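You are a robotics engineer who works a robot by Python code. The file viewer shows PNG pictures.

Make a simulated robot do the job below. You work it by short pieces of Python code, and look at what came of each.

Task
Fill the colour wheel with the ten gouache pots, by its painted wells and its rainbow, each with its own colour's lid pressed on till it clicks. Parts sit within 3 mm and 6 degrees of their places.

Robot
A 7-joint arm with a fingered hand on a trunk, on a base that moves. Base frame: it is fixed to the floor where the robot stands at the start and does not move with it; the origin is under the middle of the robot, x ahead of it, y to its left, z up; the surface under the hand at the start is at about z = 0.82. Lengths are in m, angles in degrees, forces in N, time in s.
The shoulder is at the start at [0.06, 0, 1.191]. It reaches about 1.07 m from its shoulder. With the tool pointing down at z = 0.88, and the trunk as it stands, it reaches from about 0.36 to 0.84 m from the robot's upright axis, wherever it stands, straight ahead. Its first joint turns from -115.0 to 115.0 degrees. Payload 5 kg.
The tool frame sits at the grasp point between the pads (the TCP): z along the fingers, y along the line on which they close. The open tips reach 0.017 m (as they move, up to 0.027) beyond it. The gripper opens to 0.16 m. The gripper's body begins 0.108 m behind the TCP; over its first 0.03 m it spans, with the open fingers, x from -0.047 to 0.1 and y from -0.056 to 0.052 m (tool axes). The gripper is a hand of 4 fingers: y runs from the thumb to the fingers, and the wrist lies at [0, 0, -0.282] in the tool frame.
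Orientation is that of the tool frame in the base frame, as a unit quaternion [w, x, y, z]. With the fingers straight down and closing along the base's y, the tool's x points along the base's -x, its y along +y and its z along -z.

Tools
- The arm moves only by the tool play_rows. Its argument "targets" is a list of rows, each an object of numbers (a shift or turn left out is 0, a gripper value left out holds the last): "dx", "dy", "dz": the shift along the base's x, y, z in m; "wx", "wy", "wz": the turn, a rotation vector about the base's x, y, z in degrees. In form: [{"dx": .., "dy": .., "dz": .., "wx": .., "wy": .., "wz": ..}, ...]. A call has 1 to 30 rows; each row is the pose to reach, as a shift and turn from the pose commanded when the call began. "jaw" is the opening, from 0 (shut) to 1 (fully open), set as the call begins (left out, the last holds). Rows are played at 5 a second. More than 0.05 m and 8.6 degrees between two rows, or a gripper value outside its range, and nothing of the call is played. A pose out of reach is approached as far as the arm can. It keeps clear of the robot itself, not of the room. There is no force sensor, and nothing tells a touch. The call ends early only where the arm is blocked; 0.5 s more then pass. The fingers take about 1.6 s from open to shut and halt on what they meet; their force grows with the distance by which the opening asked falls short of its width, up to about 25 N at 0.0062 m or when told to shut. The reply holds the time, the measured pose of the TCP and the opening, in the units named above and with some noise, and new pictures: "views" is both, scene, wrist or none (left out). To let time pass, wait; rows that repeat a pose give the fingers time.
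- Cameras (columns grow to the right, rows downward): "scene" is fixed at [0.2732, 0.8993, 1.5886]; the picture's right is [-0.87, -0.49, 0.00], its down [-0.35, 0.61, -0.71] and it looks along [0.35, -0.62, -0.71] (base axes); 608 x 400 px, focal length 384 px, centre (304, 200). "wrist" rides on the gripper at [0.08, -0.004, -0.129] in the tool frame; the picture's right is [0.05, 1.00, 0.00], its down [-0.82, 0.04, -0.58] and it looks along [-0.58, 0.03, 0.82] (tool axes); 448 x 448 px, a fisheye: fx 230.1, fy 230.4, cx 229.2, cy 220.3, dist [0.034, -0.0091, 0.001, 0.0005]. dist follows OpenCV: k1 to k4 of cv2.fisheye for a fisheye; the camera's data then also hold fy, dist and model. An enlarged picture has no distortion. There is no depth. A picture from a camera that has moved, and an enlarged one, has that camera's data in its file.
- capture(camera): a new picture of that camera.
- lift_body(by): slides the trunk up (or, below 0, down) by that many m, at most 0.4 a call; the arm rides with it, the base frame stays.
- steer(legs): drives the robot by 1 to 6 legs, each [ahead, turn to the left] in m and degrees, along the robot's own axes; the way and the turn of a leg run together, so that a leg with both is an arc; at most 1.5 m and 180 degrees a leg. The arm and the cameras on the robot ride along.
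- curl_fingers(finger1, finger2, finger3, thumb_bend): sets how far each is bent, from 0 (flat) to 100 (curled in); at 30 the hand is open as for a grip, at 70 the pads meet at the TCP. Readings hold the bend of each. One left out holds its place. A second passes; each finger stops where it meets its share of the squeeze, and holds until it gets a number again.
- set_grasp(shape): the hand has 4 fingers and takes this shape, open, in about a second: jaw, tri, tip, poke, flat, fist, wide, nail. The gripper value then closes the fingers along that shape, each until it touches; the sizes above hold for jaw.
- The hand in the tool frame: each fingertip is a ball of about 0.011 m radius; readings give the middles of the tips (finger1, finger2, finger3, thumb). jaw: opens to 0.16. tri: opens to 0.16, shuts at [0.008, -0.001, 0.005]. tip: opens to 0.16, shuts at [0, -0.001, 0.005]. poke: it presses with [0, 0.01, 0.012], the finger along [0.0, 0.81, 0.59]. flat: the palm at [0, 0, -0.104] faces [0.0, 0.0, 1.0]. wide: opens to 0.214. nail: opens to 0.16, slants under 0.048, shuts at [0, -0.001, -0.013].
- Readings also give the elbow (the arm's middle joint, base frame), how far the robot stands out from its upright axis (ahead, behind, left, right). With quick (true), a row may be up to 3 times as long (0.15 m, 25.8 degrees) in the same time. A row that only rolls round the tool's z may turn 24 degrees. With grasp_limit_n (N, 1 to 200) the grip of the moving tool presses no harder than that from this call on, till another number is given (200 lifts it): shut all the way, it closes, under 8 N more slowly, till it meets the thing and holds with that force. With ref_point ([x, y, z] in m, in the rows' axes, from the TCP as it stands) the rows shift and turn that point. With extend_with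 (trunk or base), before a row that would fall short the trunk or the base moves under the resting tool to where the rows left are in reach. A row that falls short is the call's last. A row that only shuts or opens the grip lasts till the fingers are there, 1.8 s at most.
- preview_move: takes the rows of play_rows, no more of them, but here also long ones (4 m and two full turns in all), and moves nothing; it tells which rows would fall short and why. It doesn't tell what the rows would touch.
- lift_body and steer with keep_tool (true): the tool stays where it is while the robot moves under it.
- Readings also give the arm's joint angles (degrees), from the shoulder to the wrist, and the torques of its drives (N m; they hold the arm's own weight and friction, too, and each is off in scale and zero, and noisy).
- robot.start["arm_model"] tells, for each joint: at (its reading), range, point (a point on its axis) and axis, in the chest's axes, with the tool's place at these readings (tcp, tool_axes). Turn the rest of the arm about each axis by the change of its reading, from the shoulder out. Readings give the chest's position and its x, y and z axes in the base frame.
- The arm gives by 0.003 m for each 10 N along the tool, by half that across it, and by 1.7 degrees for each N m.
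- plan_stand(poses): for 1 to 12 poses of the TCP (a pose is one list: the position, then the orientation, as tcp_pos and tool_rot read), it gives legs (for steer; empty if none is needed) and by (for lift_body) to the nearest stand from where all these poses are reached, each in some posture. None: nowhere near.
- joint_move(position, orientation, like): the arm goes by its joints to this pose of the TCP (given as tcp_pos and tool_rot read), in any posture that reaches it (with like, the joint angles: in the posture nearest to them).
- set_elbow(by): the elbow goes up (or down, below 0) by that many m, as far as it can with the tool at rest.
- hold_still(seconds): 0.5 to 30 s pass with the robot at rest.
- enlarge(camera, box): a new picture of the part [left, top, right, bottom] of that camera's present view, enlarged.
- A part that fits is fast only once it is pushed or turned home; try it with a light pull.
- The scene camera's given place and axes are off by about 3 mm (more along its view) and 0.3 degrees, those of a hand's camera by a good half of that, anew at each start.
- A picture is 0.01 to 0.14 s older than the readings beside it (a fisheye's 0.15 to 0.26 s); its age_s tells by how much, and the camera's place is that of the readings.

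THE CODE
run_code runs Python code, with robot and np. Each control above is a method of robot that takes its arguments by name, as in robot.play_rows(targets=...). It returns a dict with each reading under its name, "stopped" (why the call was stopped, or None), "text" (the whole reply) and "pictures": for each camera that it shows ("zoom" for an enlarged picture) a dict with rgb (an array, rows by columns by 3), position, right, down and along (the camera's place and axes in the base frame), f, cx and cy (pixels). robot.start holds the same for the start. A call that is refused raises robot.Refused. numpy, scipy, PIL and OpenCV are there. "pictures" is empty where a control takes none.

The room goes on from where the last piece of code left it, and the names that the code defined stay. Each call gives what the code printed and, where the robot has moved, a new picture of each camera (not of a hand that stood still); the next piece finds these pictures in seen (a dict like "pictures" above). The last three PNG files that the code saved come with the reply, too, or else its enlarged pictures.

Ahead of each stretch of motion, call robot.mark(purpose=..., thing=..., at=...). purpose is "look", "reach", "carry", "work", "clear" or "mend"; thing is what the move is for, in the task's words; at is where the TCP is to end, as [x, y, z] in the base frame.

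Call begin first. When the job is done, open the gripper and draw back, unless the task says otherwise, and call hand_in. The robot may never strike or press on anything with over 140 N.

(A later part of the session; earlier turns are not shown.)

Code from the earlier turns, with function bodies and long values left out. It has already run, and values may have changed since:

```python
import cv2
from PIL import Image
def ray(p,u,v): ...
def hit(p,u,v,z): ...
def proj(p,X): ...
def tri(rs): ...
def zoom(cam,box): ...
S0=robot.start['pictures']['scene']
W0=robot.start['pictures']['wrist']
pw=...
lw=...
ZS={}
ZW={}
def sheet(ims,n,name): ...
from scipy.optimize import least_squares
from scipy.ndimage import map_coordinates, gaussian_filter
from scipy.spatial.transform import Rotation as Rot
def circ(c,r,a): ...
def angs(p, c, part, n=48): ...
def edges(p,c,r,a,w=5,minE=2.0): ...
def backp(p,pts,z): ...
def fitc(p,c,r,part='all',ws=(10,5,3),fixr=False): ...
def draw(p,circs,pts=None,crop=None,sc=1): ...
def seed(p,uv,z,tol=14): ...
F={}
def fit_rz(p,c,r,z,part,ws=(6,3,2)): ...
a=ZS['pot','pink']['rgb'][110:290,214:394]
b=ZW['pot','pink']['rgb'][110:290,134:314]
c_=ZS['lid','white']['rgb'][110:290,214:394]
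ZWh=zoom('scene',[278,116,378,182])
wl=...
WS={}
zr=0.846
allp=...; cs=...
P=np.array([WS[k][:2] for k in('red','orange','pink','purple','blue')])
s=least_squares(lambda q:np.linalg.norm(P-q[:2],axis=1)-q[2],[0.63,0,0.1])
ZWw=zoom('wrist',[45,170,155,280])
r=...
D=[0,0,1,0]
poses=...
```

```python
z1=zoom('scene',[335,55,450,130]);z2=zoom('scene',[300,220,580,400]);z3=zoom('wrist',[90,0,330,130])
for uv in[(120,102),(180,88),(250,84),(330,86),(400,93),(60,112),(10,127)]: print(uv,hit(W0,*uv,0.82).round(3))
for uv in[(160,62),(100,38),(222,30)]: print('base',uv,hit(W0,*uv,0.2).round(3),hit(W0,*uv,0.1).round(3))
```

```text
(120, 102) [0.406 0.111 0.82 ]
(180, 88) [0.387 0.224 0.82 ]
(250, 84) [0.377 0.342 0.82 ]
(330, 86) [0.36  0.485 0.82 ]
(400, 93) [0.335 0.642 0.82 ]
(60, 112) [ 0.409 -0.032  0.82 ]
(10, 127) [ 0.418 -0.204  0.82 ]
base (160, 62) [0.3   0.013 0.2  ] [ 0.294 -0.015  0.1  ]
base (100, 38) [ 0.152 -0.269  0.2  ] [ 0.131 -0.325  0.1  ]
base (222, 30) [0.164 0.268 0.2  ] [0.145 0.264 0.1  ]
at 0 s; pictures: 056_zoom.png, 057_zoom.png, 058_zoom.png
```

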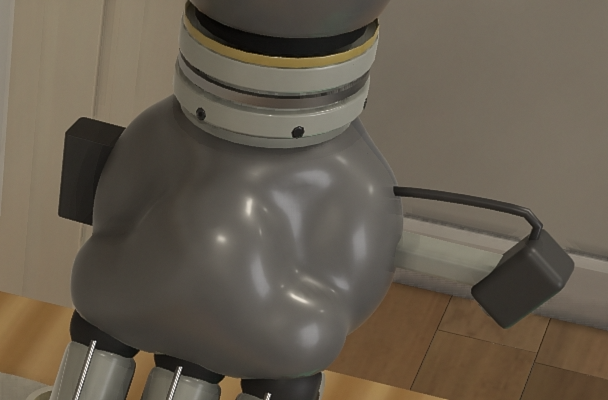

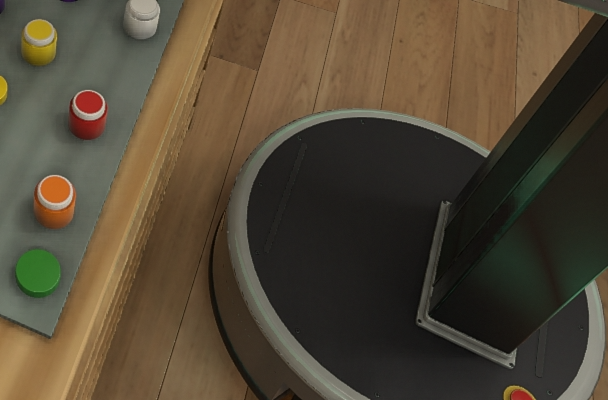

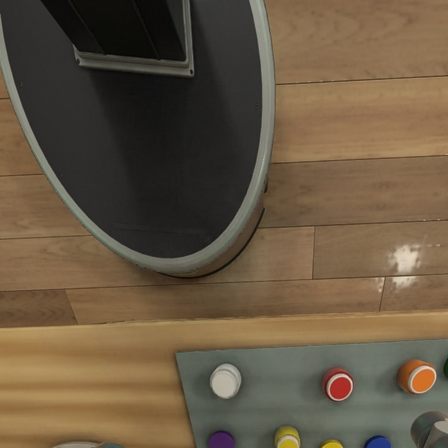

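```python
for uv in[(120,281),(200,281),(280,279),(430,262)]: print(hit(W0,*uv,0.82).round(3))
robot.mark(purpose='reach',thing='yellow lid (stand where all pots, lids and the wheel are in reach)',at=[0.447,0.311,1.105])
r=robot.steer(legs=[[0,77.5],[0.23,0],[0,-72.5]],keep_tool=True)
print(r['text'])
R_after=r
```

```text
[0.901 0.002 0.82 ]
[0.87  0.251 0.82 ]
[0.852 0.475 0.82 ]
[0.803 1.045 0.82 ]
time_s: 26.3
tcp_pos: [0.4471, 0.3127, 1.1042]
tool_rot: [-0.002, -0.002, 1.0, -0.001]
gripper_width: 0.1601
shape: jaw
bend: [30.0, 30.0, 30.0, 30.0]
fingertips: [[0.03, 0.09, 0.0063], [0.0, 0.0901, 0.0057], [-0.0305, 0.0903, 0.0065], [-0.0002, -0.0924, 0.0034]]
joint angles: [-1.2, -5.5, 6.9, 130.3, -17.0, 64.8, -94.6]
joint torques: [-1.35, -12.17, 1.21, -9.73, 0.22, -0.16, 0.02]
elbow: [0.1072, 0.2338, 1.5802]
trunk travel left (down, up): [-0.8, 0.19]
robot x, y, heading: [0.0517, 0.2252, 5.6]
stands out: [0.46, 0.302, 0.345, 0.345]
chest position: [0.0497, 0.2249, 1.1906]
chest axes: [[0.9955, 0.0946, -0.0001], [-0.0946, 0.9955, -0.0001], [0.0001, 0.0001, 1.0]]
at 26 s; pictures: scene, wrist
```

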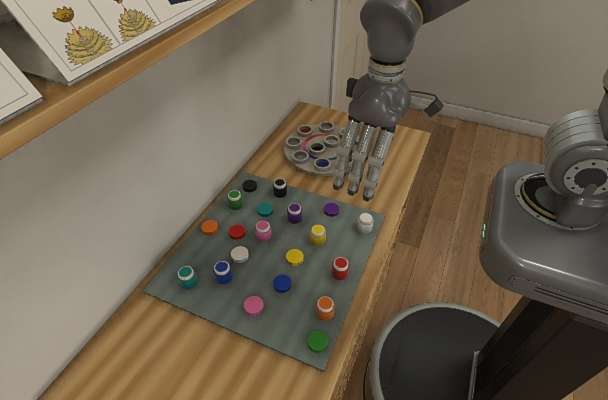

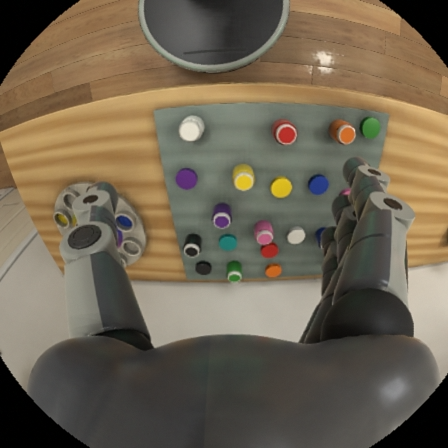

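```python
def Rcam(p):
    M=np.stack([p['right'],p['down'],p['along']],1);U,_,Vt=np.linalg.svd(M);return U@Vt
CAL={'wrist':np.zeros(6),'scene':np.zeros(6)}
def corr(p,cam,extra=None):
    q=dict(p);e=CAL[cam]+(0 if extra is None else extra)
    if 'raw' not in q: q['raw']=(np.array(p['position'],float),Rcam(p))
    o,R=q['raw'];R2=R@Rot.from_rotvec(e[3:]).as_matrix()
    q['position']=o+R@e[:3];q['right'],q['down'],q['along']=R2.T
    return q
def camrays(p,pts):
    d=np.stack([(pts[:,0]-p['cx'])/p['f'],(pts[:,1]-p['cy'])/p['f'],np.ones(len(pts))],1);return d
G=dict(zm=0.822,zw=0.846,rp=0.0145,rl=0.0212,ri=0.0207,ro=0.0257,hp=0.0408,hl=0.0115)
def model(kind):
    # (dz from the reference height, radius, part)
    if kind=='pot': return [(0,G['rp'],'all')]
    if kind=='lid': return [(-0.0003,G['rl'],'far'),(-G['hl'],G['rl'],'near')]
    if kind=='well': return [(0,G['ri'],'all'),(0,G['ro'],'all')]
def zref(kind): return {'pot':G['zm']+G['hp'],'lid':G['zm']+G['hl'],'well':G['zw']}[kind]
def score(p,c,mod):
    if '_G' not in p:
        g=gaussian_filter(p['rgb'].astype(np.float32),(1.3,1.3,0));p['_G']=(np.gradient(g,axis=1),np.gradient(g,axis=0))
    gx,gy=p['_G'];t=0;H,W=gx.shape[:2]
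    for dz,r,part in mod:
        cc=c+[0,0,dz];a=angs(p,cc,part,48);P=proj(p,circ(cc,r,a));T=proj(p,circ(cc,r,a+0.01))-P
        N=np.stack([T[:,1],-T[:,0]],1);N/=np.linalg.norm(N,axis=1)[:,None]
        u=np.clip(P[:,0].astype(int),0,W-1);v=np.clip(P[:,1].astype(int),0,H-1)
        t+=np.sqrt(np.linalg.norm(gx[v,u]*N[:,:1]+gy[v,u]*N[:,1:],axis=1)).sum()
    return t
def fitm(p,c,mod,search=0.002,freez=False,ws=(4,2.5,2)):
    c=np.array(c,float)
    if search>0:
        st=0.0004;g=np.arange(-search,search+1e-9,st)
        c=max((c+[a,b,0] for a in g for b in g),key=lambda cc:score(p,cc,mod))
    for w in ws:
        E=[edges(p,c+[0,0,dz],r,angs(p,c,part,72),w) for dz,r,part in mod]
        def res(q):
            z=q[2] if freez else c[2]
            return np.concatenate([(np.linalg.norm(backp(p,e,z+dz)[:,:2]-q[:2],axis=1)-r)*1000 for e,(dz,r,part) in zip(E,mod)])
        if sum(map(len,E))<8: return c,0,E
        s=least_squares(res,c[:3] if freez else c[:2],loss='cauchy',f_scale=0.15,x_scale=1e-3)
        c[:len(s.x)]=s.x
    good=np.abs(s.fun)<0.3;i=0;E2=[]
    for e in E: E2.append(e[good[i:i+len(e)]]);i+=len(e)
    tot=sum(len(angs(p,c,part,72)) for _,_,part in mod)
    return c,good.sum()/tot,E2
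def zoomat(cam,X,full,half=None,rad=0.032):
    u,v=proj(full,X)[0]
    if cam=='wrist':
        h=half or max(38,rad/np.linalg.norm(X-full['position'])*235)
        if not(15<u<433 and 15<v<433): return None
        b=[max(0,u-h),max(0,v-h),min(448,u+h),min(448,v+h)]
    else: b=[u-50,v-33,u+50,v+33]
    return corr(zoom(cam,b),cam)
POS={}
for (j,kind,k),v in F.items():
    if j==1 or (kind,k) not in POS: POS[kind,k]=v[0][:2]+(0 if j==1 else np.array([-0.006,0.003]))
ANG={'red':-21.5,'orange':-66.5,'yellow':-111.5,'green':-156.5,'teal':158.5,'blue':113.5,'purple':68.5,'pink':23.5,'black':68.5,'white':-111.5}
WH=np.array([0.7094-0.0075,-0.0061+0.003,0.0,0.1,0.0312]) # x,y,turn,R,r
def wellxy(k,wh=None):
    wh=WH if wh is None else wh
    a=np.radians(ANG[k])+wh[2];return wh[:2]+(wh[4] if k in('black','white') else wh[3])*np.array([np.cos(a),np.sin(a)])
def xyz(kind,k): return np.r_[wellxy(k) if kind=='well' else POS[kind,k],zref(kind)]
OBS=[];VIEWS={}
def addobs(vid,cam,p,kind,k,E):
    VIEWS[vid]=(cam,)+p['raw']
    OBS.append((vid,kind,k,[camrays(p,e[::2]) for e in E]))
def survey(vid,cam,items,search=0.002,minq=0.6,shift=None,show=None):
    full=corr(robot.capture(camera=cam)['pictures'][cam],cam);ims=[];out={}
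    for kind,k in items:
        X=xyz(kind,k)+(0 if shift is None else np.r_[shift,0]);p=zoomat(cam,X,full)
        if p is None: continue
        c,q,E=fitm(p,X,model(kind),search)
        ok=q>=minq
        print(vid,kind,k,c.round(4),'d',((c-X)[:2]*1000).round(1),'q',round(q,2),'' if ok else 'SKIP')
        if ok: addobs(vid,cam,p,kind,k,E);out[kind,k]=c
        if show: ims.append(cv2.resize(draw(p,[(c+[0,0,dz],r) for dz,r,_ in model(kind)],np.vstack(E)),None,fx=0.7,fy=0.7,interpolation=cv2.INTER_AREA))
    if show and ims: sheet(ims,4,show)
    return out
# start views
for j,(ZZ,cam,vid) in enumerate(((ZS,'scene','S'),(ZW,'wrist','W0'))):
    for (kind,k),p in ZZ.items():
        if (kind,k)==('pot','white') and j==0: continue
        p=corr(p,cam);c=F[j,kind,k][0].copy();c=hit(p,*proj(p,c)[0],zref(kind))
        c,q,E=fitm(p,c,model(kind),0.0008)
        if q>0.6: addobs(vid,cam,p,kind,k,E)
        else: print('skip',vid,kind,k,q)
p=corr(ZWh,'scene')
for k in WS:
    c,q,E=fitm(p,WS[k],model('well'),0);addobs('S','scene',p,'well',k,E)
p=corr(ZWw,'wrist')
for k in('yellow','purple','blue'):
    c,q,E=fitm(p,xyz('well',k),model('well'),0.004);print(k,c,q,xyz('well',k))
    if q>0.55: addobs('W0','wrist',p,'well',k,E)
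VN={}
def bundle(verbose=True):
    global WH
    from scipy.sparse import lil_matrix
    objs=sorted({(o[1],o[2]) for o in OBS if o[1]!='well'});wv=[v for v in VIEWS if VIEWS[v][0]=='wrist']
    gk=['zm','zw','rp','rl','ri','ro','hp']
    x0=np.r_[CAL['scene'],CAL['wrist'],[G[k] for k in gk],WH,np.ravel([POS[o] for o in objs]),np.ravel([VN.get(v,np.zeros(6)) for v in wv])]
    io=24;iv=io+2*len(objs)
    sig=np.r_[[0.003]*2,0.005,[np.radians(0.3)]*3,[0.0015]*2,0.0025,[np.radians(0.18)]*3];sv=np.r_[[0.0004]*3,[np.radians(0.08)]*3]
    def res(x):
        g=dict(G);g.update(zip(gk,x[12:19]));wh=x[19:24];out=[x[:12]/sig,x[iv:]/np.tile(sv,len(wv))];cams={}
        for v,(cam,o,R) in VIEWS.items():
            e=x[:6] if cam=='scene' else x[6:12]+x[iv+6*wv.index(v):iv+6*wv.index(v)+6]
            cams[v]=(o+R@e[:3],R@Rot.from_rotvec(e[3:]).as_matrix())
        for v,kind,k,Es in OBS:
            o,R=cams[v]
            if kind=='well': c=wellxy(k,wh);m=[(g['zw'],g['ri']),(g['zw'],g['ro'])]
            else:
                i=io+2*objs.index((kind,k));c=x[i:i+2]
                m=[(g['zm']+g['hp'],g['rp'])] if kind=='pot' else [(g['zm']+g['hl']-0.0003,g['rl']),(g['zm'],g['rl'])]
            for e,(z,r) in zip(Es,m):
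                d=e@R.T;B=o[:2]+d[:,:2]*((z-o[2])/d[:,2])[:,None]
                out.append((np.linalg.norm(B-c,axis=1)-r)/0.0004)
        return np.concatenate(out)
    s=least_squares(res,x0,x_scale=1e-3,method='lm');x=s.x
    CAL['scene']=x[:6];CAL['wrist']=x[6:12];G.update(zip(gk,x[12:19]));WH=x[19:24]
    for i,o in enumerate(objs): POS[o]=x[io+2*i:io+2*i+2]
    for i,v in enumerate(wv): VN[v]=x[iv+6*i:iv+6*i+6]
    sd=np.sqrt(np.diag(np.linalg.inv(s.jac.T@s.jac)))
    f=lambda e:np.r_[e[:3]*1000,np.degrees(e[3:])].round(2)
    if verbose:
        print('rms mm',np.std(s.fun[12+6*len(wv):])*0.4,'\nscene',f(x[:6]),'\nwrist',f(x[6:12]),'sd',f(sd[6:12]))
        print({k:round(float(v),5) for k,v in G.items()},'sd zm',sd[12].round(5),'WH',WH.round(4),sd[19:21].round(5))
        for v in wv[-6:]: print(v,f(VN[v]))
bundle()
o=survey('W1','wrist',[('pot',k) for k in pw]+[('lid',k) for k in lw]+[('well',k) for k in('yellow','purple','blue')],0.003)
bundle()
```

```text
yellow [ 0.66284672 -0.09516414  0.846     ] 0.7569444444444444 [ 0.66524988 -0.09614176  0.846     ]
purple [0.7363155  0.08896342 0.846     ] 0.7847222222222222 [0.73855012 0.08994176 0.846     ]
blue [0.66050619 0.08784819 0.846     ] 0.6527777777777778 [0.66202509 0.08860601 0.846     ]
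rms mm 0.11254513326549039 
scene [ 1.35 -0.25  7.03 -0.12  0.33  0.05] 
wrist [ 0.59  0.3  -0.78 -0.03  0.04 -0.06] sd [1.45 1.37 2.13 0.08 0.1  0.13]
{'zm': 0.82854, 'zw': 0.85049, 'rp': 0.0143, 'rl': 0.02076, 'ri': 0.02032, 'ro': 0.02531, 'hp': 0.04191, 'hl': 0.0115} sd zm 0.00317 WH [ 0.6971  0.0007 -0.0034  0.0983  0.0308] [0.00288 0.00279]
W0 [ 0.04  0.02 -0.02 -0.01  0.01 -0.01]
W1 pot white [0.4535 0.2499 0.8704] d [-0.7  0.7] q 0.93 
W1 pot red [0.4491 0.406  0.8704] d [-0.5  0.6] q 1.0 
W1 pot orange [0.4337 0.513  0.8704] d [-0.6  0.2] q 1.0 
W1 pot yellow [0.5398 0.3438 0.8704] d [-0.9  0.4] q 1.0 
W1 pot purple [0.6266 0.3084 0.8704] d [-1.   0.5] q 1.0 
W1 pot pink [0.6662 0.399  0.8704] d [0.3 0.3] q 0.39 SKIP
W1 pot black [0.7102 0.2455 0.8704] d [-1.6  0.3] q 1.0 
W1 pot green [0.7906 0.3446 0.8704] d [-1.9  0.1] q 0.92 
W1 lid green [0.4167 0.5786 0.84  ] d [-0.5  0.1] q 0.96 
W1 lid purple [0.5546 0.2365 0.84  ] d [-0.9  0.6] q 0.94 
W1 lid yellow [0.5613 0.4208 0.84  ] d [-1.   0.1] q 0.96 
W1 lid blue [0.5492 0.4976 0.84  ] d [-0.9  0. ] q 0.99 
W1 lid white [0.6807 0.4787 0.84  ] d [-1.3  0.1] q 0.9 
W1 lid teal [0.7085 0.3243 0.84  ] d [-1.5  0.2] q 0.97 
W1 lid red [0.7281 0.4241 0.84  ] d [-1.5  0. ] q 0.79 
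W1 lid black [0.799  0.2672 0.84  ] d [-1.7  0.4] q 0.94 
W1 lid orange [0.7982 0.4465 0.84  ] d [-1.6  0.1] q 1.0 
W1 well yellow [ 0.6597 -0.0899  0.8505] d [-1.1  0.7] q 0.96 
W1 well purple [0.7322 0.0928 0.8505] d [-1.3  0.8] q 0.97 
W1 well blue [0.6572 0.0917 0.8505] d [-1.1  0.7] q 0.84 
rms mm 0.11532761358679147 
scene [ 1.89 -0.3   9.66 -0.11  0.34  0.06] 
wrist [ 0.8   0.38 -1.04 -0.07  0.05 -0.05] sd [1.44 1.37 2.13 0.06 0.1  0.12]
{'zm': 0.83049, 'zw': 0.8525, 'rp': 0.01424, 'rl': 0.02064, 'ri': 0.02023, 'ro': 0.02519, 'hp': 0.04171, 'hl': 0.0115} sd zm 0.00303 WH [ 0.6953  0.0028 -0.0037  0.0978  0.0306] [0.00275 0.00264]
W0 [ 0.53 -0.05  0.11  0.04 -0.02 -0.01]
W1 [-0.47  0.08 -0.14 -0.05  0.03  0.  ]
at 26 s; pictures: 079_zoom.png, 080_zoom.png, 081_zoom.png
```

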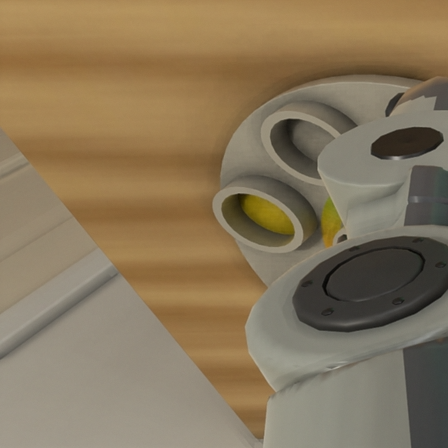

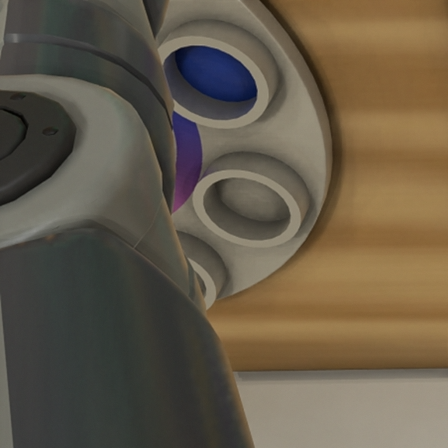

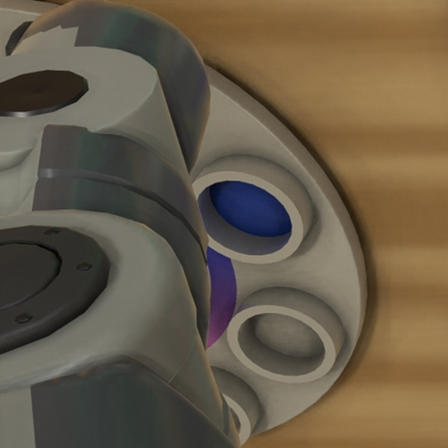

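```python
def bundle(verbose=True):
    global WH
    objs=sorted({(o[1],o[2]) for o in OBS if o[1]!='well'});wv=[v for v in VIEWS if VIEWS[v][0]=='wrist']
    gk=['zm','zw','rp','rl','ri','ro','hp']
    x0=np.r_[CAL['scene'],CAL['wrist'],[G[k] for k in gk],WH,np.ravel([POS[o] for o in objs]),np.ravel([VN.get(v,np.zeros(6)) for v in wv])]
    io=24;iv=io+2*len(objs)
    sig=np.r_[[0.003]*2,0.005,[np.radians(0.3)]*3,[0.0015]*2,0.0025,[np.radians(0.18)]*3];sv=np.r_[[0.0004]*3,[np.radians(0.08)]*3]
    def res(x):
        g=dict(G);g.update(zip(gk,x[12:19]));wh=x[19:24];out=[x[:12]/sig,x[iv:]/np.tile(sv,len(wv))];cams={}
        for v,(cam,o,R) in VIEWS.items():
            e=x[:6] if cam=='scene' else x[6:12]+x[iv+6*wv.index(v):iv+6*wv.index(v)+6]
            cams[v]=(o+R@e[:3],R@Rot.from_rotvec(e[3:]).as_matrix(),0.0005 if cam=='scene' else 0.001)
        for v,kind,k,Es in OBS:
            o,R,sg=cams[v]
            if kind=='well': c=wellxy(k,wh);m=[(g['zw'],g['ri']),(g['zw'],g['ro'])]
            else:
                i=io+2*objs.index((kind,k));c=x[i:i+2]
                m=[(g['zm']+g['hp'],g['rp'])] if kind=='pot' else [(g['zm']+g['hl']-0.0003,g['rl']),(g['zm'],g['rl'])]
            for e,(z,r) in zip(Es,m):
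                d=e@R.T;B=o[:2]+d[:,:2]*((z-o[2])/d[:,2])[:,None]
                out.append((np.linalg.norm(B-c,axis=1)-r)/(sg*np.linalg.norm(np.r_[c,z]-o)))
        return np.concatenate(out)
    s=least_squares(res,x0,x_scale=1e-3,method='lm');x=s.x
    CAL['scene']=x[:6];CAL['wrist']=x[6:12];G.update(zip(gk,x[12:19]));WH=x[19:24]
    for i,o in enumerate(objs): POS[o]=x[io+2*i:io+2*i+2]
    for i,v in enumerate(wv): VN[v]=x[iv+6*i:iv+6*i+6]
    sd=np.sqrt(np.diag(np.linalg.inv(s.jac.T@s.jac)))
    f=lambda e:np.r_[e[:3]*1000,np.degrees(e[3:])].round(2)
    if verbose:
        print('rms',np.std(s.fun[12+6*len(wv):]).round(2),'\nscene',f(x[:6]),'\nwrist',f(x[6:12]),'sd',f(sd[6:12]))
        print({k:round(float(v),5) for k,v in G.items()},'sd zm',sd[12].round(5),'WH',WH.round(4),sd[19:21].round(5))
        for v in wv[-6:]: print(v,f(VN[v]))
bundle()
for k in POS: print(k,POS[k].round(4))
robot.mark(purpose='reach',thing='yellow lid',at=[*POS['lid','yellow'].round(3),0.847])
r=robot.set_grasp(shape='tip');print(r['text'])
```

```text
rms 0.22 
scene [ 0.41  0.83  4.18 -0.11  0.33  0.05] 
wrist [ 0.14  0.23 -0.84 -0.07  0.06 -0.06] sd [1.45 1.37 2.13 0.06 0.1  0.12]
{'zm': 0.82647, 'zw': 0.84862, 'rp': 0.01438, 'rl': 0.02086, 'ri': 0.02042, 'ro': 0.02543, 'hp': 0.04206, 'hl': 0.0115} sd zm 0.00321 WH [ 0.6985 -0.0007 -0.0034  0.0987  0.0309] [0.0029  0.00282]
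W0 [ 0.51 -0.04  0.13  0.04 -0.02 -0.01]
W1 [-0.5   0.06 -0.15 -0.05  0.03  0.  ]
('pot', 'black') [0.7132 0.2447]
('pot', 'green') [0.7943 0.3446]
('pot', 'purple') [0.6288 0.3079]
('pot', 'white') [0.4545 0.249 ]
('pot', 'pink') [0.6672 0.3991]
('pot', 'yellow') [0.5414 0.3435]
('pot', 'red') [0.45   0.4059]
('pot', 'blue') [0.6789 0.5471]
('pot', 'teal') [0.7405 0.5975]
('pot', 'orange') [0.4345 0.5138]
('lid', 'black') [0.8026 0.2666]
('lid', 'teal') [0.7114 0.3242]
('lid', 'purple') [0.5563 0.2355]
('lid', 'orange') [0.8017 0.4471]
('lid', 'red') [0.7312 0.4245]
('lid', 'white') [0.6834 0.4794]
('lid', 'yellow') [0.5631 0.4211]
('lid', 'blue') [0.5509 0.4984]
('lid', 'pink') [0.5756 0.5765]
('lid', 'green') [0.4174 0.5798]
time_s: 27.2
tcp_pos: [0.4471, 0.3128, 1.1042]
tool_rot: [-0.002, -0.002, 1.0, -0.001]
gripper_width: 0.1601
shape: tip
bend: [3.0, 30.0, 3.0, 26.0]
fingertips: [[0.0301, 0.1206, -0.0122], [0.0, 0.0901, 0.0057], [-0.0295, 0.1212, -0.0113], [0.0001, -0.0933, 0.0036]]
joint angles: [-1.2, -5.5, 6.9, 130.3, -17.0, 64.8, -94.6]
joint torques: [-1.31, -12.88, 1.1, -9.9, 0.13, -0.08, 0.08]
elbow: [0.1072, 0.2338, 1.5802]
trunk travel left (down, up): [-0.8, 0.19]
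robot x, y, heading: [0.0517, 0.2252, 5.7]
stands out: [0.46, 0.302, 0.345, 0.345]
chest position: [0.0496, 0.2248, 1.1906]
chest axes: [[0.9955, 0.0951, 0.0], [-0.0951, 0.9955, -0.0001], [0.0, 0.0001, 1.0]]
at 27 s; pictures: scene, wrist
```

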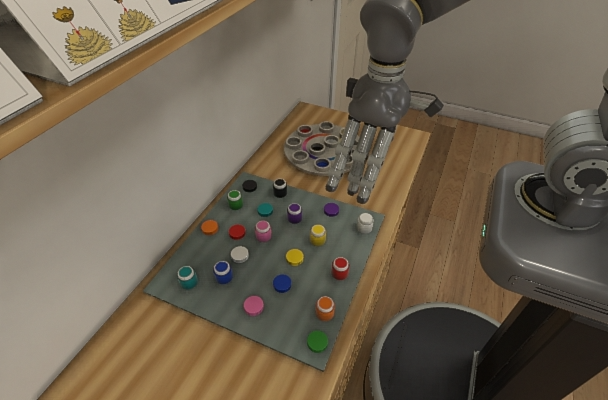

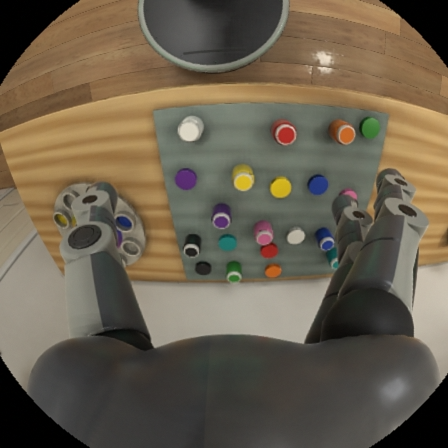

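```python
R0=Rot.from_quat([0,1,0,0])
def Ryaw(y): return Rot.from_euler('z',y,degrees=True)*R0
def Rq(q): return Rot.from_quat([q[1],q[2],q[3],q[0]])
CMD={'p':np.array([0.4471,0.3125,1.1044]),'R':Rq([-0.001,-0.001,1,-0.0005])}
LOG=[]
def mkpath(pts,R1=None,vmax=0.04,acc=0.016,rad=0.03,rs=(0,1),nmin=1):
    P=[CMD['p'].copy()]+[np.array(q,float) for q in pts]
    dense=[P[0]]
    for i in range(1,len(P)-1):
        a,b,c=P[i-1],P[i],P[i+1];la,lc=np.linalg.norm(b-a),np.linalg.norm(c-b)
        rr=rad[i-1] if hasattr(rad,'__len__') else rad
        ra=min(rr,la*(0.5 if i>1 else 0.9));rc=min(rr,lc*(0.5 if i<len(P)-2 else 0.9))
        s,e=b+(a-b)/max(la,1e-9)*ra,b+(c-b)/max(lc,1e-9)*rc
        for t in np.linspace(0,1,12): dense.append((1-t)**2*s+2*t*(1-t)*b+t*t*e)
    dense.append(P[-1]);dense=np.array(dense)
    S=np.r_[0,np.cumsum(np.linalg.norm(np.diff(dense,axis=0),axis=1))];L=S[-1]
    rv=np.zeros(3) if R1 is None else (R1*CMD['R'].inv()).as_rotvec(degrees=True)
    n=nmin
    while True:
        v=np.minimum(np.minimum(np.arange(1,n+1)-0.4,np.arange(n,0,-1)-0.4)*acc,vmax)
        f=np.cumsum(v)/v.sum();g=np.clip((f-rs[0])/(rs[1]-rs[0]),0,1)
        if v.sum()>=L and np.diff(np.r_[0,g]).max()*np.linalg.norm(rv)<8.2: break
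        n+=1
    rows=[]
    for a,b in zip(f,g):
        q=np.array([np.interp(a*L,S,dense[:,j]) for j in range(3)])-P[0];w=rv*b
        rows.append(dict(dx=float(q[0]),dy=float(q[1]),dz=float(q[2]),wx=float(w[0]),wy=float(w[1]),wz=float(w[2])))
    return rows
def tilt(r):
    z=Rq(r['tool_rot']).apply([0,0,1]);return np.degrees(z[:2]).round(2)
def play(rows,**kw):
    global LAST
    r=robot.play_rows(targets=rows,**kw);l=rows[-1]
    CMD['p']=CMD['p']+[l.get('dx',0),l.get('dy',0),l.get('dz',0)]
    CMD['R']=Rot.from_rotvec([l.get('wx',0),l.get('wy',0),l.get('wz',0)],degrees=True)*CMD['R']
    LAST=r;LOG.append((CMD['p'].copy(),CMD['R'],r))
    ft=np.array(r['fingertips'])
    print('t',r['time_s'],'tcp',r['tcp_pos'],'err',((np.array(r['tcp_pos'])-CMD['p'])*1000).round(1),'rerr',(Rq(r['tool_rot'])*CMD['R'].inv()).as_rotvec(degrees=True).round(2),'w',r['gripper_width'],'f',ft[1],'th',ft[3],'\n   tq',r['joint torques'],'STOPPED: '+str(r['stopped']) if r['stopped'] else '')
    if r['stopped']: raise RuntimeError(r['text'])
    return r
def go(pts,yaw=None,R=None,vmax=0.04,acc=0.016,rad=0.03,rs=(0,1),nmin=1,**kw):
    if yaw is not None: R=Ryaw(yaw)
    return play(mkpath(pts,R,vmax,acc,rad,rs,nmin),**kw)
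L=POS['lid','yellow']
rows=mkpath([[L[0],L[1],0.96],[L[0],L[1],0.90]],Ryaw(25),rad=0.06)
print(len(rows),robot.preview_move(targets=rows)['text'])
r=play(rows,jaw=0.35);print(r['text'])
```

```text
9 every row is in reach
fingertips at the last pose, as now bent (base frame): [[0.484, 0.518, 0.913], [0.524, 0.502, 0.895], [0.538, 0.543, 0.913], [0.602, 0.337, 0.897]]
t 29.5 tcp [0.5613, 0.4222, 0.9012] err [-1.8  1.1  1.2] rerr [-0.3   0.29  0.29] w 0.0557 f [-0.0007  0.0347  0.0064] th [ 0.0002 -0.0432  0.0038] 
   tq [-0.82, -25.91, 2.97, -6.86, 0.18, -0.18, 0.08] 
time_s: 29.5
tcp_pos: [0.5613, 0.4222, 0.9012]
tool_rot: [-0.003, -0.219, 0.976, -0.002]
gripper_width: 0.0557
shape: tip
bend: [1.0, 58.0, 1.0, 55.0]
fingertips: [[0.0301, 0.1258, -0.0143], [-0.0007, 0.0347, 0.0064], [-0.0293, 0.1245, -0.0151], [0.0002, -0.0432, 0.0038]]
joint angles: [-8.3, 34.1, 11.1, 113.6, -21.8, 39.1, -92.5]
joint torques: [-0.82, -25.91, 2.97, -6.86, 0.18, -0.18, 0.08]
elbow: [0.3504, 0.2953, 1.4907]
joints allow a turn about the tool's z of: [360.0, -100.0]
trunk travel left (down, up): [-0.8, 0.19]
robot x, y, heading: [0.0517, 0.2252, 5.7]
stands out: [0.593, 0.302, 0.345, 0.345]
chest position: [0.0495, 0.2247, 1.1906]
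chest axes: [[0.9955, 0.0951, 0.0001], [-0.0951, 0.9955, 0.0], [-0.0001, 0.0, 1.0]]
at 30 s; pictures: scene, wrist
```

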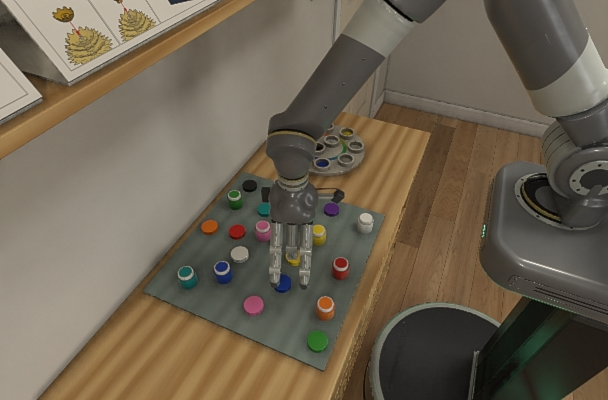

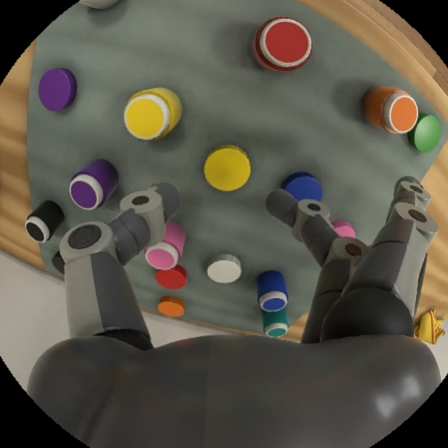

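```python
o=survey('W2','wrist',[('lid','yellow'),('pot','yellow'),('pot','red'),('pot','orange'),('lid','purple'),('pot','purple'),('pot','black'),('lid','white'),('pot','blue'),('pot','teal'),('lid','orange')],0.003,show='s.png')
o=survey('S','scene',[('well','yellow'),('well','green'),('well','teal')],0.002)
bundle()
z=zoom('wrist',[120,130,340,290]);Image.fromarray(z['rgb']).save('w.png')
z=zoom('scene',[280,116,380,182]);Image.fromarray(z['rgb']).save('x.png')
```

```text
W2 lid yellow [0.5637 0.4206 0.838 ] d [ 0.5 -0.5] q 1.0 
W2 pot yellow [0.5427 0.3429 0.8685] d [ 1.3 -0.6] q 1.0 
W2 pot red [0.4509 0.4044 0.8685] d [ 0.9 -1.5] q 1.0 
W2 pot orange [0.4345 0.512  0.8685] d [-0.  -1.7] q 1.0 
W2 lid purple [0.5586 0.2352 0.838 ] d [ 2.3 -0.3] q 0.97 
W2 pot purple [0.6301 0.3081 0.8685] d [1.4 0.2] q 1.0 
W2 pot black [0.7149 0.2461 0.8685] d [1.7 1.3] q 1.0 
W2 lid white [0.683  0.4797 0.838 ] d [-0.3  0.3] q 1.0 
W2 pot blue [0.6778 0.547  0.8685] d [-1.1 -0.1] q 0.96 
W2 pot teal [0.7386 0.5976 0.8685] d [-2.   0.1] q 0.89 
W2 lid orange [0.8011 0.4484 0.838 ] d [-0.6  1.3] q 0.99 
S well yellow [ 0.662  -0.0924  0.8486] d [0. 0.] q 0.99 
S well green [ 0.6078 -0.0397  0.8486] d [-0.  0.] q 0.95 
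S well teal [0.6068 0.0358 0.8486] d [0.1 0. ] q 0.98 
rms 0.24 
scene [-1.7   1.53  4.74 -0.1   0.3   0.03] 
wrist [ 1.33  1.48  1.06 -0.1  -0.02  0.04] sd [1.01 1.2  1.8  0.05 0.09 0.12]
{'zm': 0.82556, 'zw': 0.8476, 'rp': 0.0144, 'rl': 0.02088, 'ri': 0.02044, 'ro': 0.02544, 'hp': 0.04204, 'hl': 0.0115} sd zm 0.00203 WH [ 7.011e-01  5.000e-04 -3.000e-03  9.880e-02  3.090e-02] [0.00193 0.00173]
W0 [ 0.38  0.02  0.27  0.06  0.07 -0.14]
W1 [-0.63  0.14 -0.02 -0.03  0.13 -0.13]
W2 [ 0.35 -0.06 -0.22 -0.05 -0.21  0.28]
at 30 s; pictures: s.png, w.png, x.png
```

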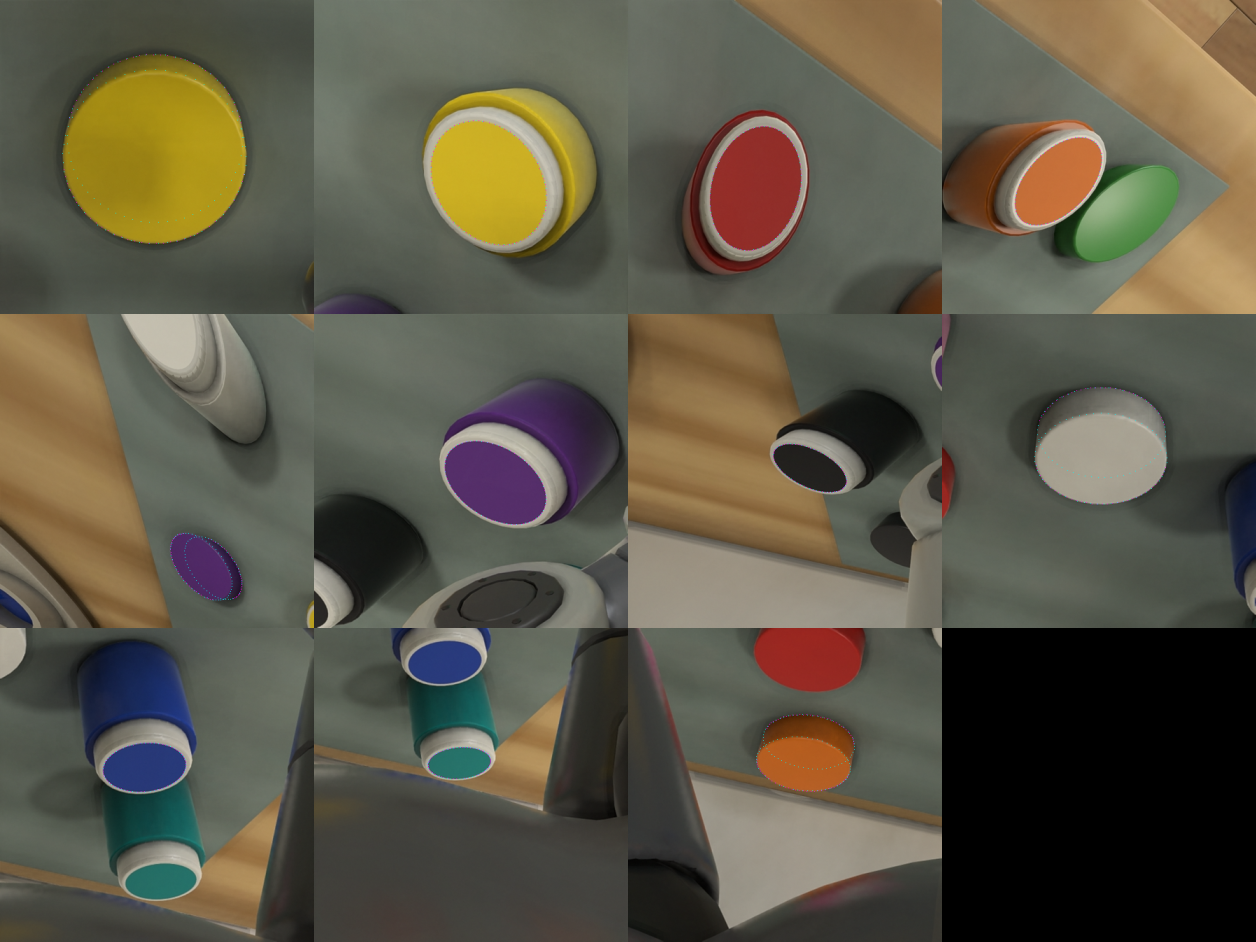

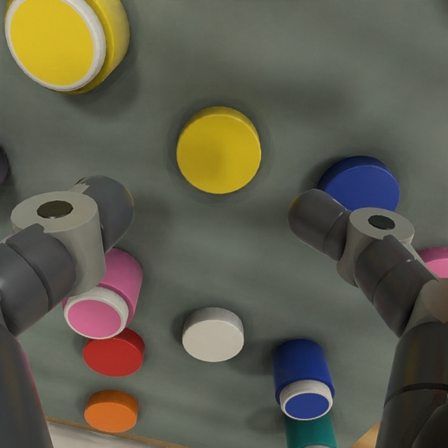

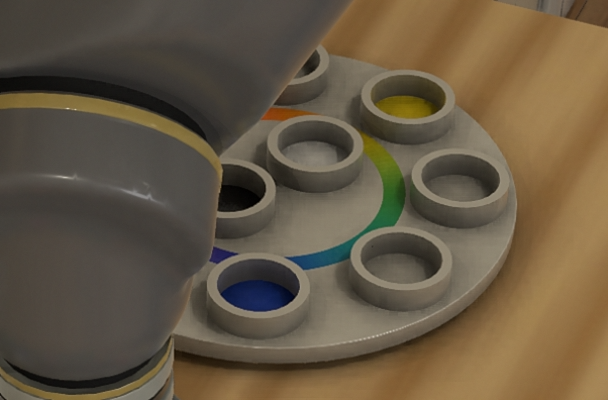

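```python
rc=robot.capture(camera='wrist');print(rc['text'],rc['taken']);pf=rc['pictures']['wrist'];print({k:v for k,v in pf.items() if k!='rgb'},VIEWS['W2'][1])
def ballpts(p,c,r,a):
    d=c-p['position'];D=np.linalg.norm(d);d=d/D
    e1=np.array(p['right'])-d*(d@p['right']);e1/=np.linalg.norm(e1);e2=np.cross(d,e1)
    return c-d*r*r/D+r*np.sqrt(1-r*r/D/D)*(np.outer(np.cos(a),e1)+np.outer(np.sin(a),e2))
Rt=Rq(LAST['tool_rot']);pt=np.array(LAST['tcp_pos'])
print('cam in tool',Rt.inv().apply(pf['position']-pt),Rt.inv().apply(Rcam(pf).T))
full=corr(pf,'wrist');ims=[]
for i in(3,1):
    c=pt+Rt.apply(LAST['fingertips'][i]);p=zoomat('wrist',c,full,half=38)
    im=cv2.resize((255*(p['rgb']/255.)**0.6).astype(np.uint8),None,fx=1.6,fy=1.6,interpolation=cv2.INTER_CUBIC)
    for q in proj(p,ballpts(p,c,0.011,np.linspace(0,6.28,50)))*1.6: cv2.circle(im,(int(q[0]),int(q[1])),1,(255,255,0),-1)
    ims.append(im)
sheet(ims,2,'w.png')
z=zoom('scene',[240,225,340,300]);Image.fromarray(z['rgb']).save('s.png')
```

```text
taken 
{'position': array([0.492 , 0.3844, 1.0294]), 'right': array([-0.4721,  0.8815, -0.0033]), 'down': array([0.7216, 0.3885, 0.5732]), 'along': array([ 0.5065,  0.2683, -0.8194]), 'f': 230.1, 'cx': 229.2, 'cy': 220.3, 'fy': 230.4, 'dist': array([ 0.034 , -0.0091,  0.001 ,  0.0005]), 'model': 'fisheye', 'age_s': 0.221} [0.492  0.3844 1.0294]
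cam in tool [ 0.07966729 -0.00489823 -0.12765461] [[ 5.01855602e-02  9.98739423e-01  9.87304864e-04]
 [-8.14438606e-01  4.14967841e-02 -5.78764006e-01]
 [-5.78075399e-01  2.82414967e-02  8.15494483e-01]]
at 30 s; pictures: w.png, s.png
```

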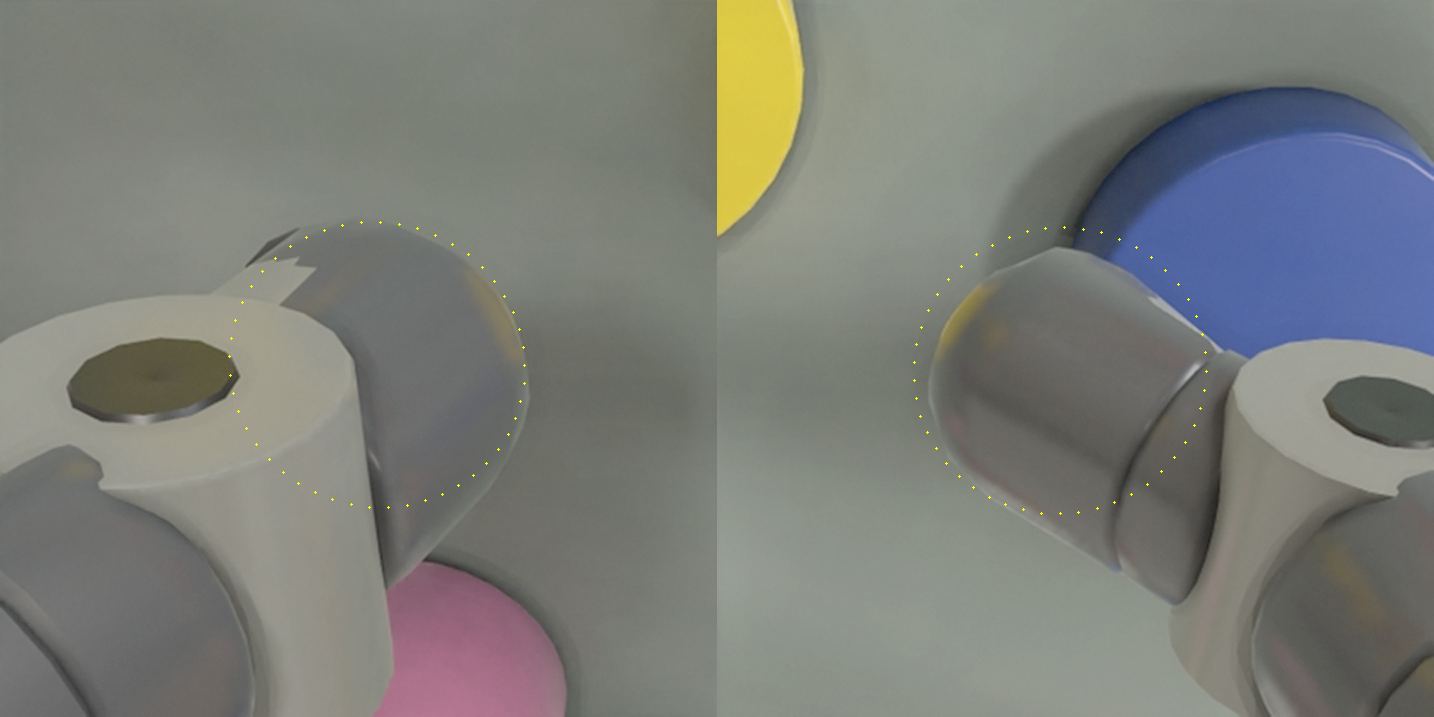

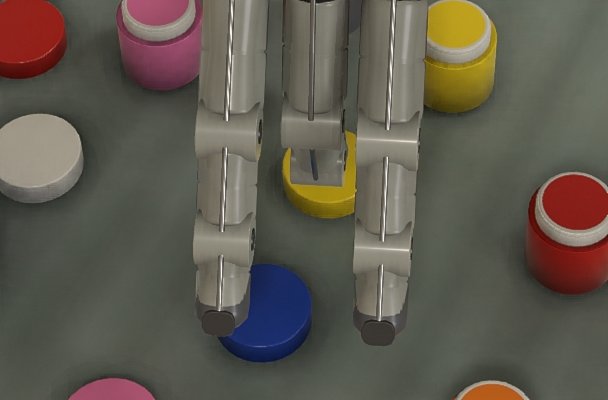

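```python
print('pic diff',np.abs(seen['wrist']['rgb'].astype(int)-pf['rgb']).mean(),seen['wrist']['position'],seen['wrist']['right'])
TILT=-2.2
def Rg(y): return Ryaw(y)*Rot.from_euler('x',TILT,degrees=True)
CT=np.array([0,-0.0039,0.0051])   # middle between the tips, tool frame
def tcp_for(c,yaw): return np.array(c,float)-Rg(yaw).apply(CT)
def gp(pts,yaw,**kw): return go([tcp_for(q,yaw) for q in pts],R=Rg(yaw),**kw)
def toolpose(p):
    # tool pose that belongs to a wrist picture (from the camera's reported pose)
    o,R=p['raw'] if 'raw' in p else (np.array(p['position']),Rcam(p))
    Rt=R@RC_T.T;return o-Rt@PC_T,Rt
RC_T=R0.inv().as_matrix()@Rcam(W0);PC_T=np.array([0.08,-0.004,-0.129])
print(toolpose(W0)[0],toolpose(pf)[0],(Rot.from_matrix(toolpose(pf)[1])*CMD['R'].inv()).as_rotvec(degrees=True),CMD['p'])
L=POS['lid','yellow']
r=gp([[L[0],L[1],G['zm']+0.011+0.012]],25,acc=0.012)
o=survey('W3','wrist',[('lid','yellow'),('pot','yellow'),('pot','red'),('pot','orange'),('pot','purple'),('pot','black'),('lid','white'),('pot','blue'),('pot','pink'),('lid','red')],0.002)
bundle()
pf=robot.capture(camera='wrist')['pictures']['wrist']
print(toolpose(pf)[0]-CMD['p'],(Rot.from_matrix(toolpose(pf)[1])*CMD['R'].inv()).as_rotvec(degrees=True))
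z=zoom('wrist',[140,150,320,300]);Image.fromarray(z['rgb']).save('w.png')
```

```text
pic diff 1.7966790231717686 [0.492  0.3844 1.0294] [-0.4721  0.8815 -0.0033]
[0.4465 0.3105 1.1041] [0.56230209 0.42126293 0.89995603] [-0.36397596  0.16888467  0.20230425] [0.56311123 0.42114183 0.9       ]
t 30.7 tcp [0.5631, 0.4268, 0.8555] err [-0.7  1.   1.7] rerr [-0.17 -0.17 -0.04] w 0.0561 f [-0.0002  0.0383  0.0059] th [ 0.0002 -0.0409  0.0039] 
   tq [-0.75, -27.51, 3.13, -5.93, 0.31, -0.16, 0.03] 
W3 lid yellow [0.565  0.4221 0.8371] d [-0.4 -0.3] q 0.62 
W3 pot yellow [0.5428 0.3458 0.8676] d [-0.9  1.1] q 0.49 SKIP
W3 pot red [0.4532 0.4074 0.8676] d [1.  0.3] q 0.69 
W3 pot purple [0.6283 0.3107 0.8676] d [-2.9  1.6] q 0.53 SKIP
W3 lid white [0.6845 0.4801 0.8371] d [-1.1 -0.6] q 0.93 
W3 pot blue [0.6801 0.5468 0.8676] d [-1.  -1.6] q 0.75 
W3 pot pink [0.6678 0.4011 0.8676] d [-1.7  0.8] q 0.38 SKIP
W3 lid red [0.7317 0.4253 0.8371] d [-1.8 -0.6] q 0.57 SKIP
rms 0.31 
scene [-2.32  2.02  3.42 -0.1   0.3   0.03] 
wrist [ 1.35  1.54  1.15 -0.1  -0.04  0.01] sd [0.92 1.2  1.69 0.04 0.09 0.11]
{'zm': 0.82453, 'zw': 0.84662, 'rp': 0.01446, 'rl': 0.02095, 'ri': 0.02049, 'ro': 0.0255, 'hp': 0.04211, 'hl': 0.0115} sd zm 0.00189 WH [ 7.019e-01 -4.000e-04 -3.000e-03  9.900e-02  3.100e-02] [0.0018 0.0016]
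W0 [ 0.36  0.01  0.28  0.06  0.08 -0.11]
W1 [-0.64  0.12 -0.01 -0.03  0.14 -0.09]
W2 [ 0.3  -0.14  0.39 -0.05 -0.2   0.31]
W3 [ 0.07  0.11 -0.63 -0.01 -0.03 -0.11]
[-0.00076227 -0.00077885 -0.00027812] [-0.15055214 -0.23709343  0.01254758]
at 31 s; pictures: scene, wrist, w.png
```

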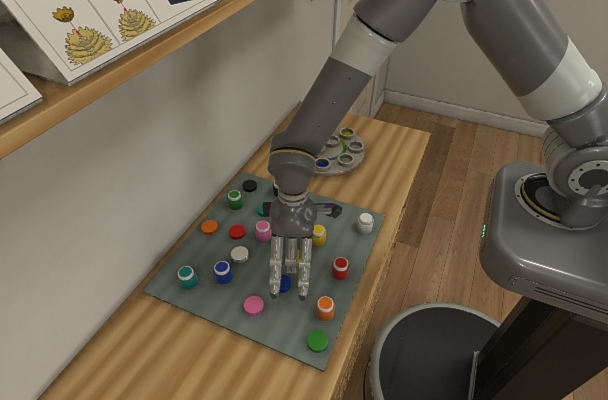

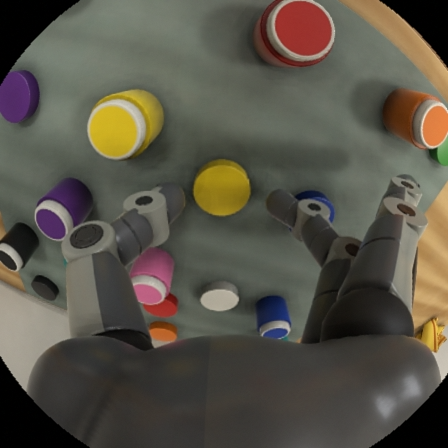

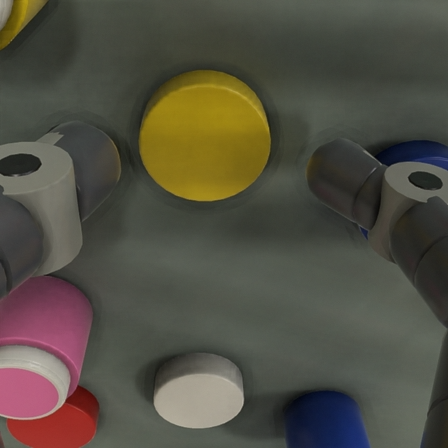

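```python
def ztest(items):
    full=corr(robot.capture(camera='wrist')['pictures']['wrist'],'wrist');print(full['position'].round(4),full['age_s'])
    for kind,k in items:
        X=xyz(kind,k);p=zoomat('wrist',X,full)
        c,q,E=fitm(p,X,model(kind),0.002,freez=True,ws=(8,5,3,2,2));print(kind,k,((c-X)*1000).round(2),round(q,2))
    return full
f1=ztest([('lid','yellow'),('pot','yellow'),('pot','red'),('pot','purple'),('lid','white'),('pot','blue')])
print('diff to seen',np.abs(seen['wrist']['rgb'].astype(int)-f1['rgb']).mean(),seen['wrist']['position'])
r=robot.hold_still(seconds=0.5);print(r['time_s'],r['tcp_pos'],r['tool_rot'],r['fingertips'])
f2=ztest([('lid','yellow'),('pot','yellow'),('pot','red'),('pot','purple'),('lid','white'),('pot','blue')])
print(toolpose(f2)[0]-CMD['p'],(Rot.from_matrix(toolpose(f2)[1])*CMD['R'].inv()).as_rotvec(degrees=True))
```

```text
[0.4949 0.3855 0.9821] 0.22
lid yellow [ 0.5   0.7  -1.77] 1.0
pot yellow [ 0.04  0.42 -2.2 ] 1.0
pot red [ 0.08  0.73 -2.1 ] 1.0
pot purple [-0.07  0.24 -1.93] 1.0
lid white [-0.77 -0.44  0.16] 0.97
pot blue [-0.08 -0.44 -0.22] 0.75
diff to seen 5.767617984693878 [0.4938 0.3834 0.9821]
31.2 [0.5631, 0.4269, 0.8557] [-0.002, -0.217, 0.976, 0.016] [[0.03, 0.1217, -0.0119], [-0.0002, 0.0383, 0.0059], [-0.0301, 0.1216, -0.0119], [0.0002, -0.0409, 0.0039]]
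[0.4949 0.3855 0.9823] 0.196
lid yellow [0.75 0.85 0.54] 1.0
pot yellow [0.3  0.71 0.58] 1.0
pot red [0.38 1.   0.62] 1.0
pot purple [0.15 0.5  0.8 ] 1.0
lid white [-0.22 -0.14  1.75] 0.97
pot blue [0.91 0.42 0.98] 0.69
[-6.25540782e-04 -7.00076204e-04  2.11435302e-05] [-0.12073652 -0.30125634  0.02225754]
at 31 s; pictures: scene, wrist, 134_zoom.png, 135_zoom.png, 136_zoom.png
```

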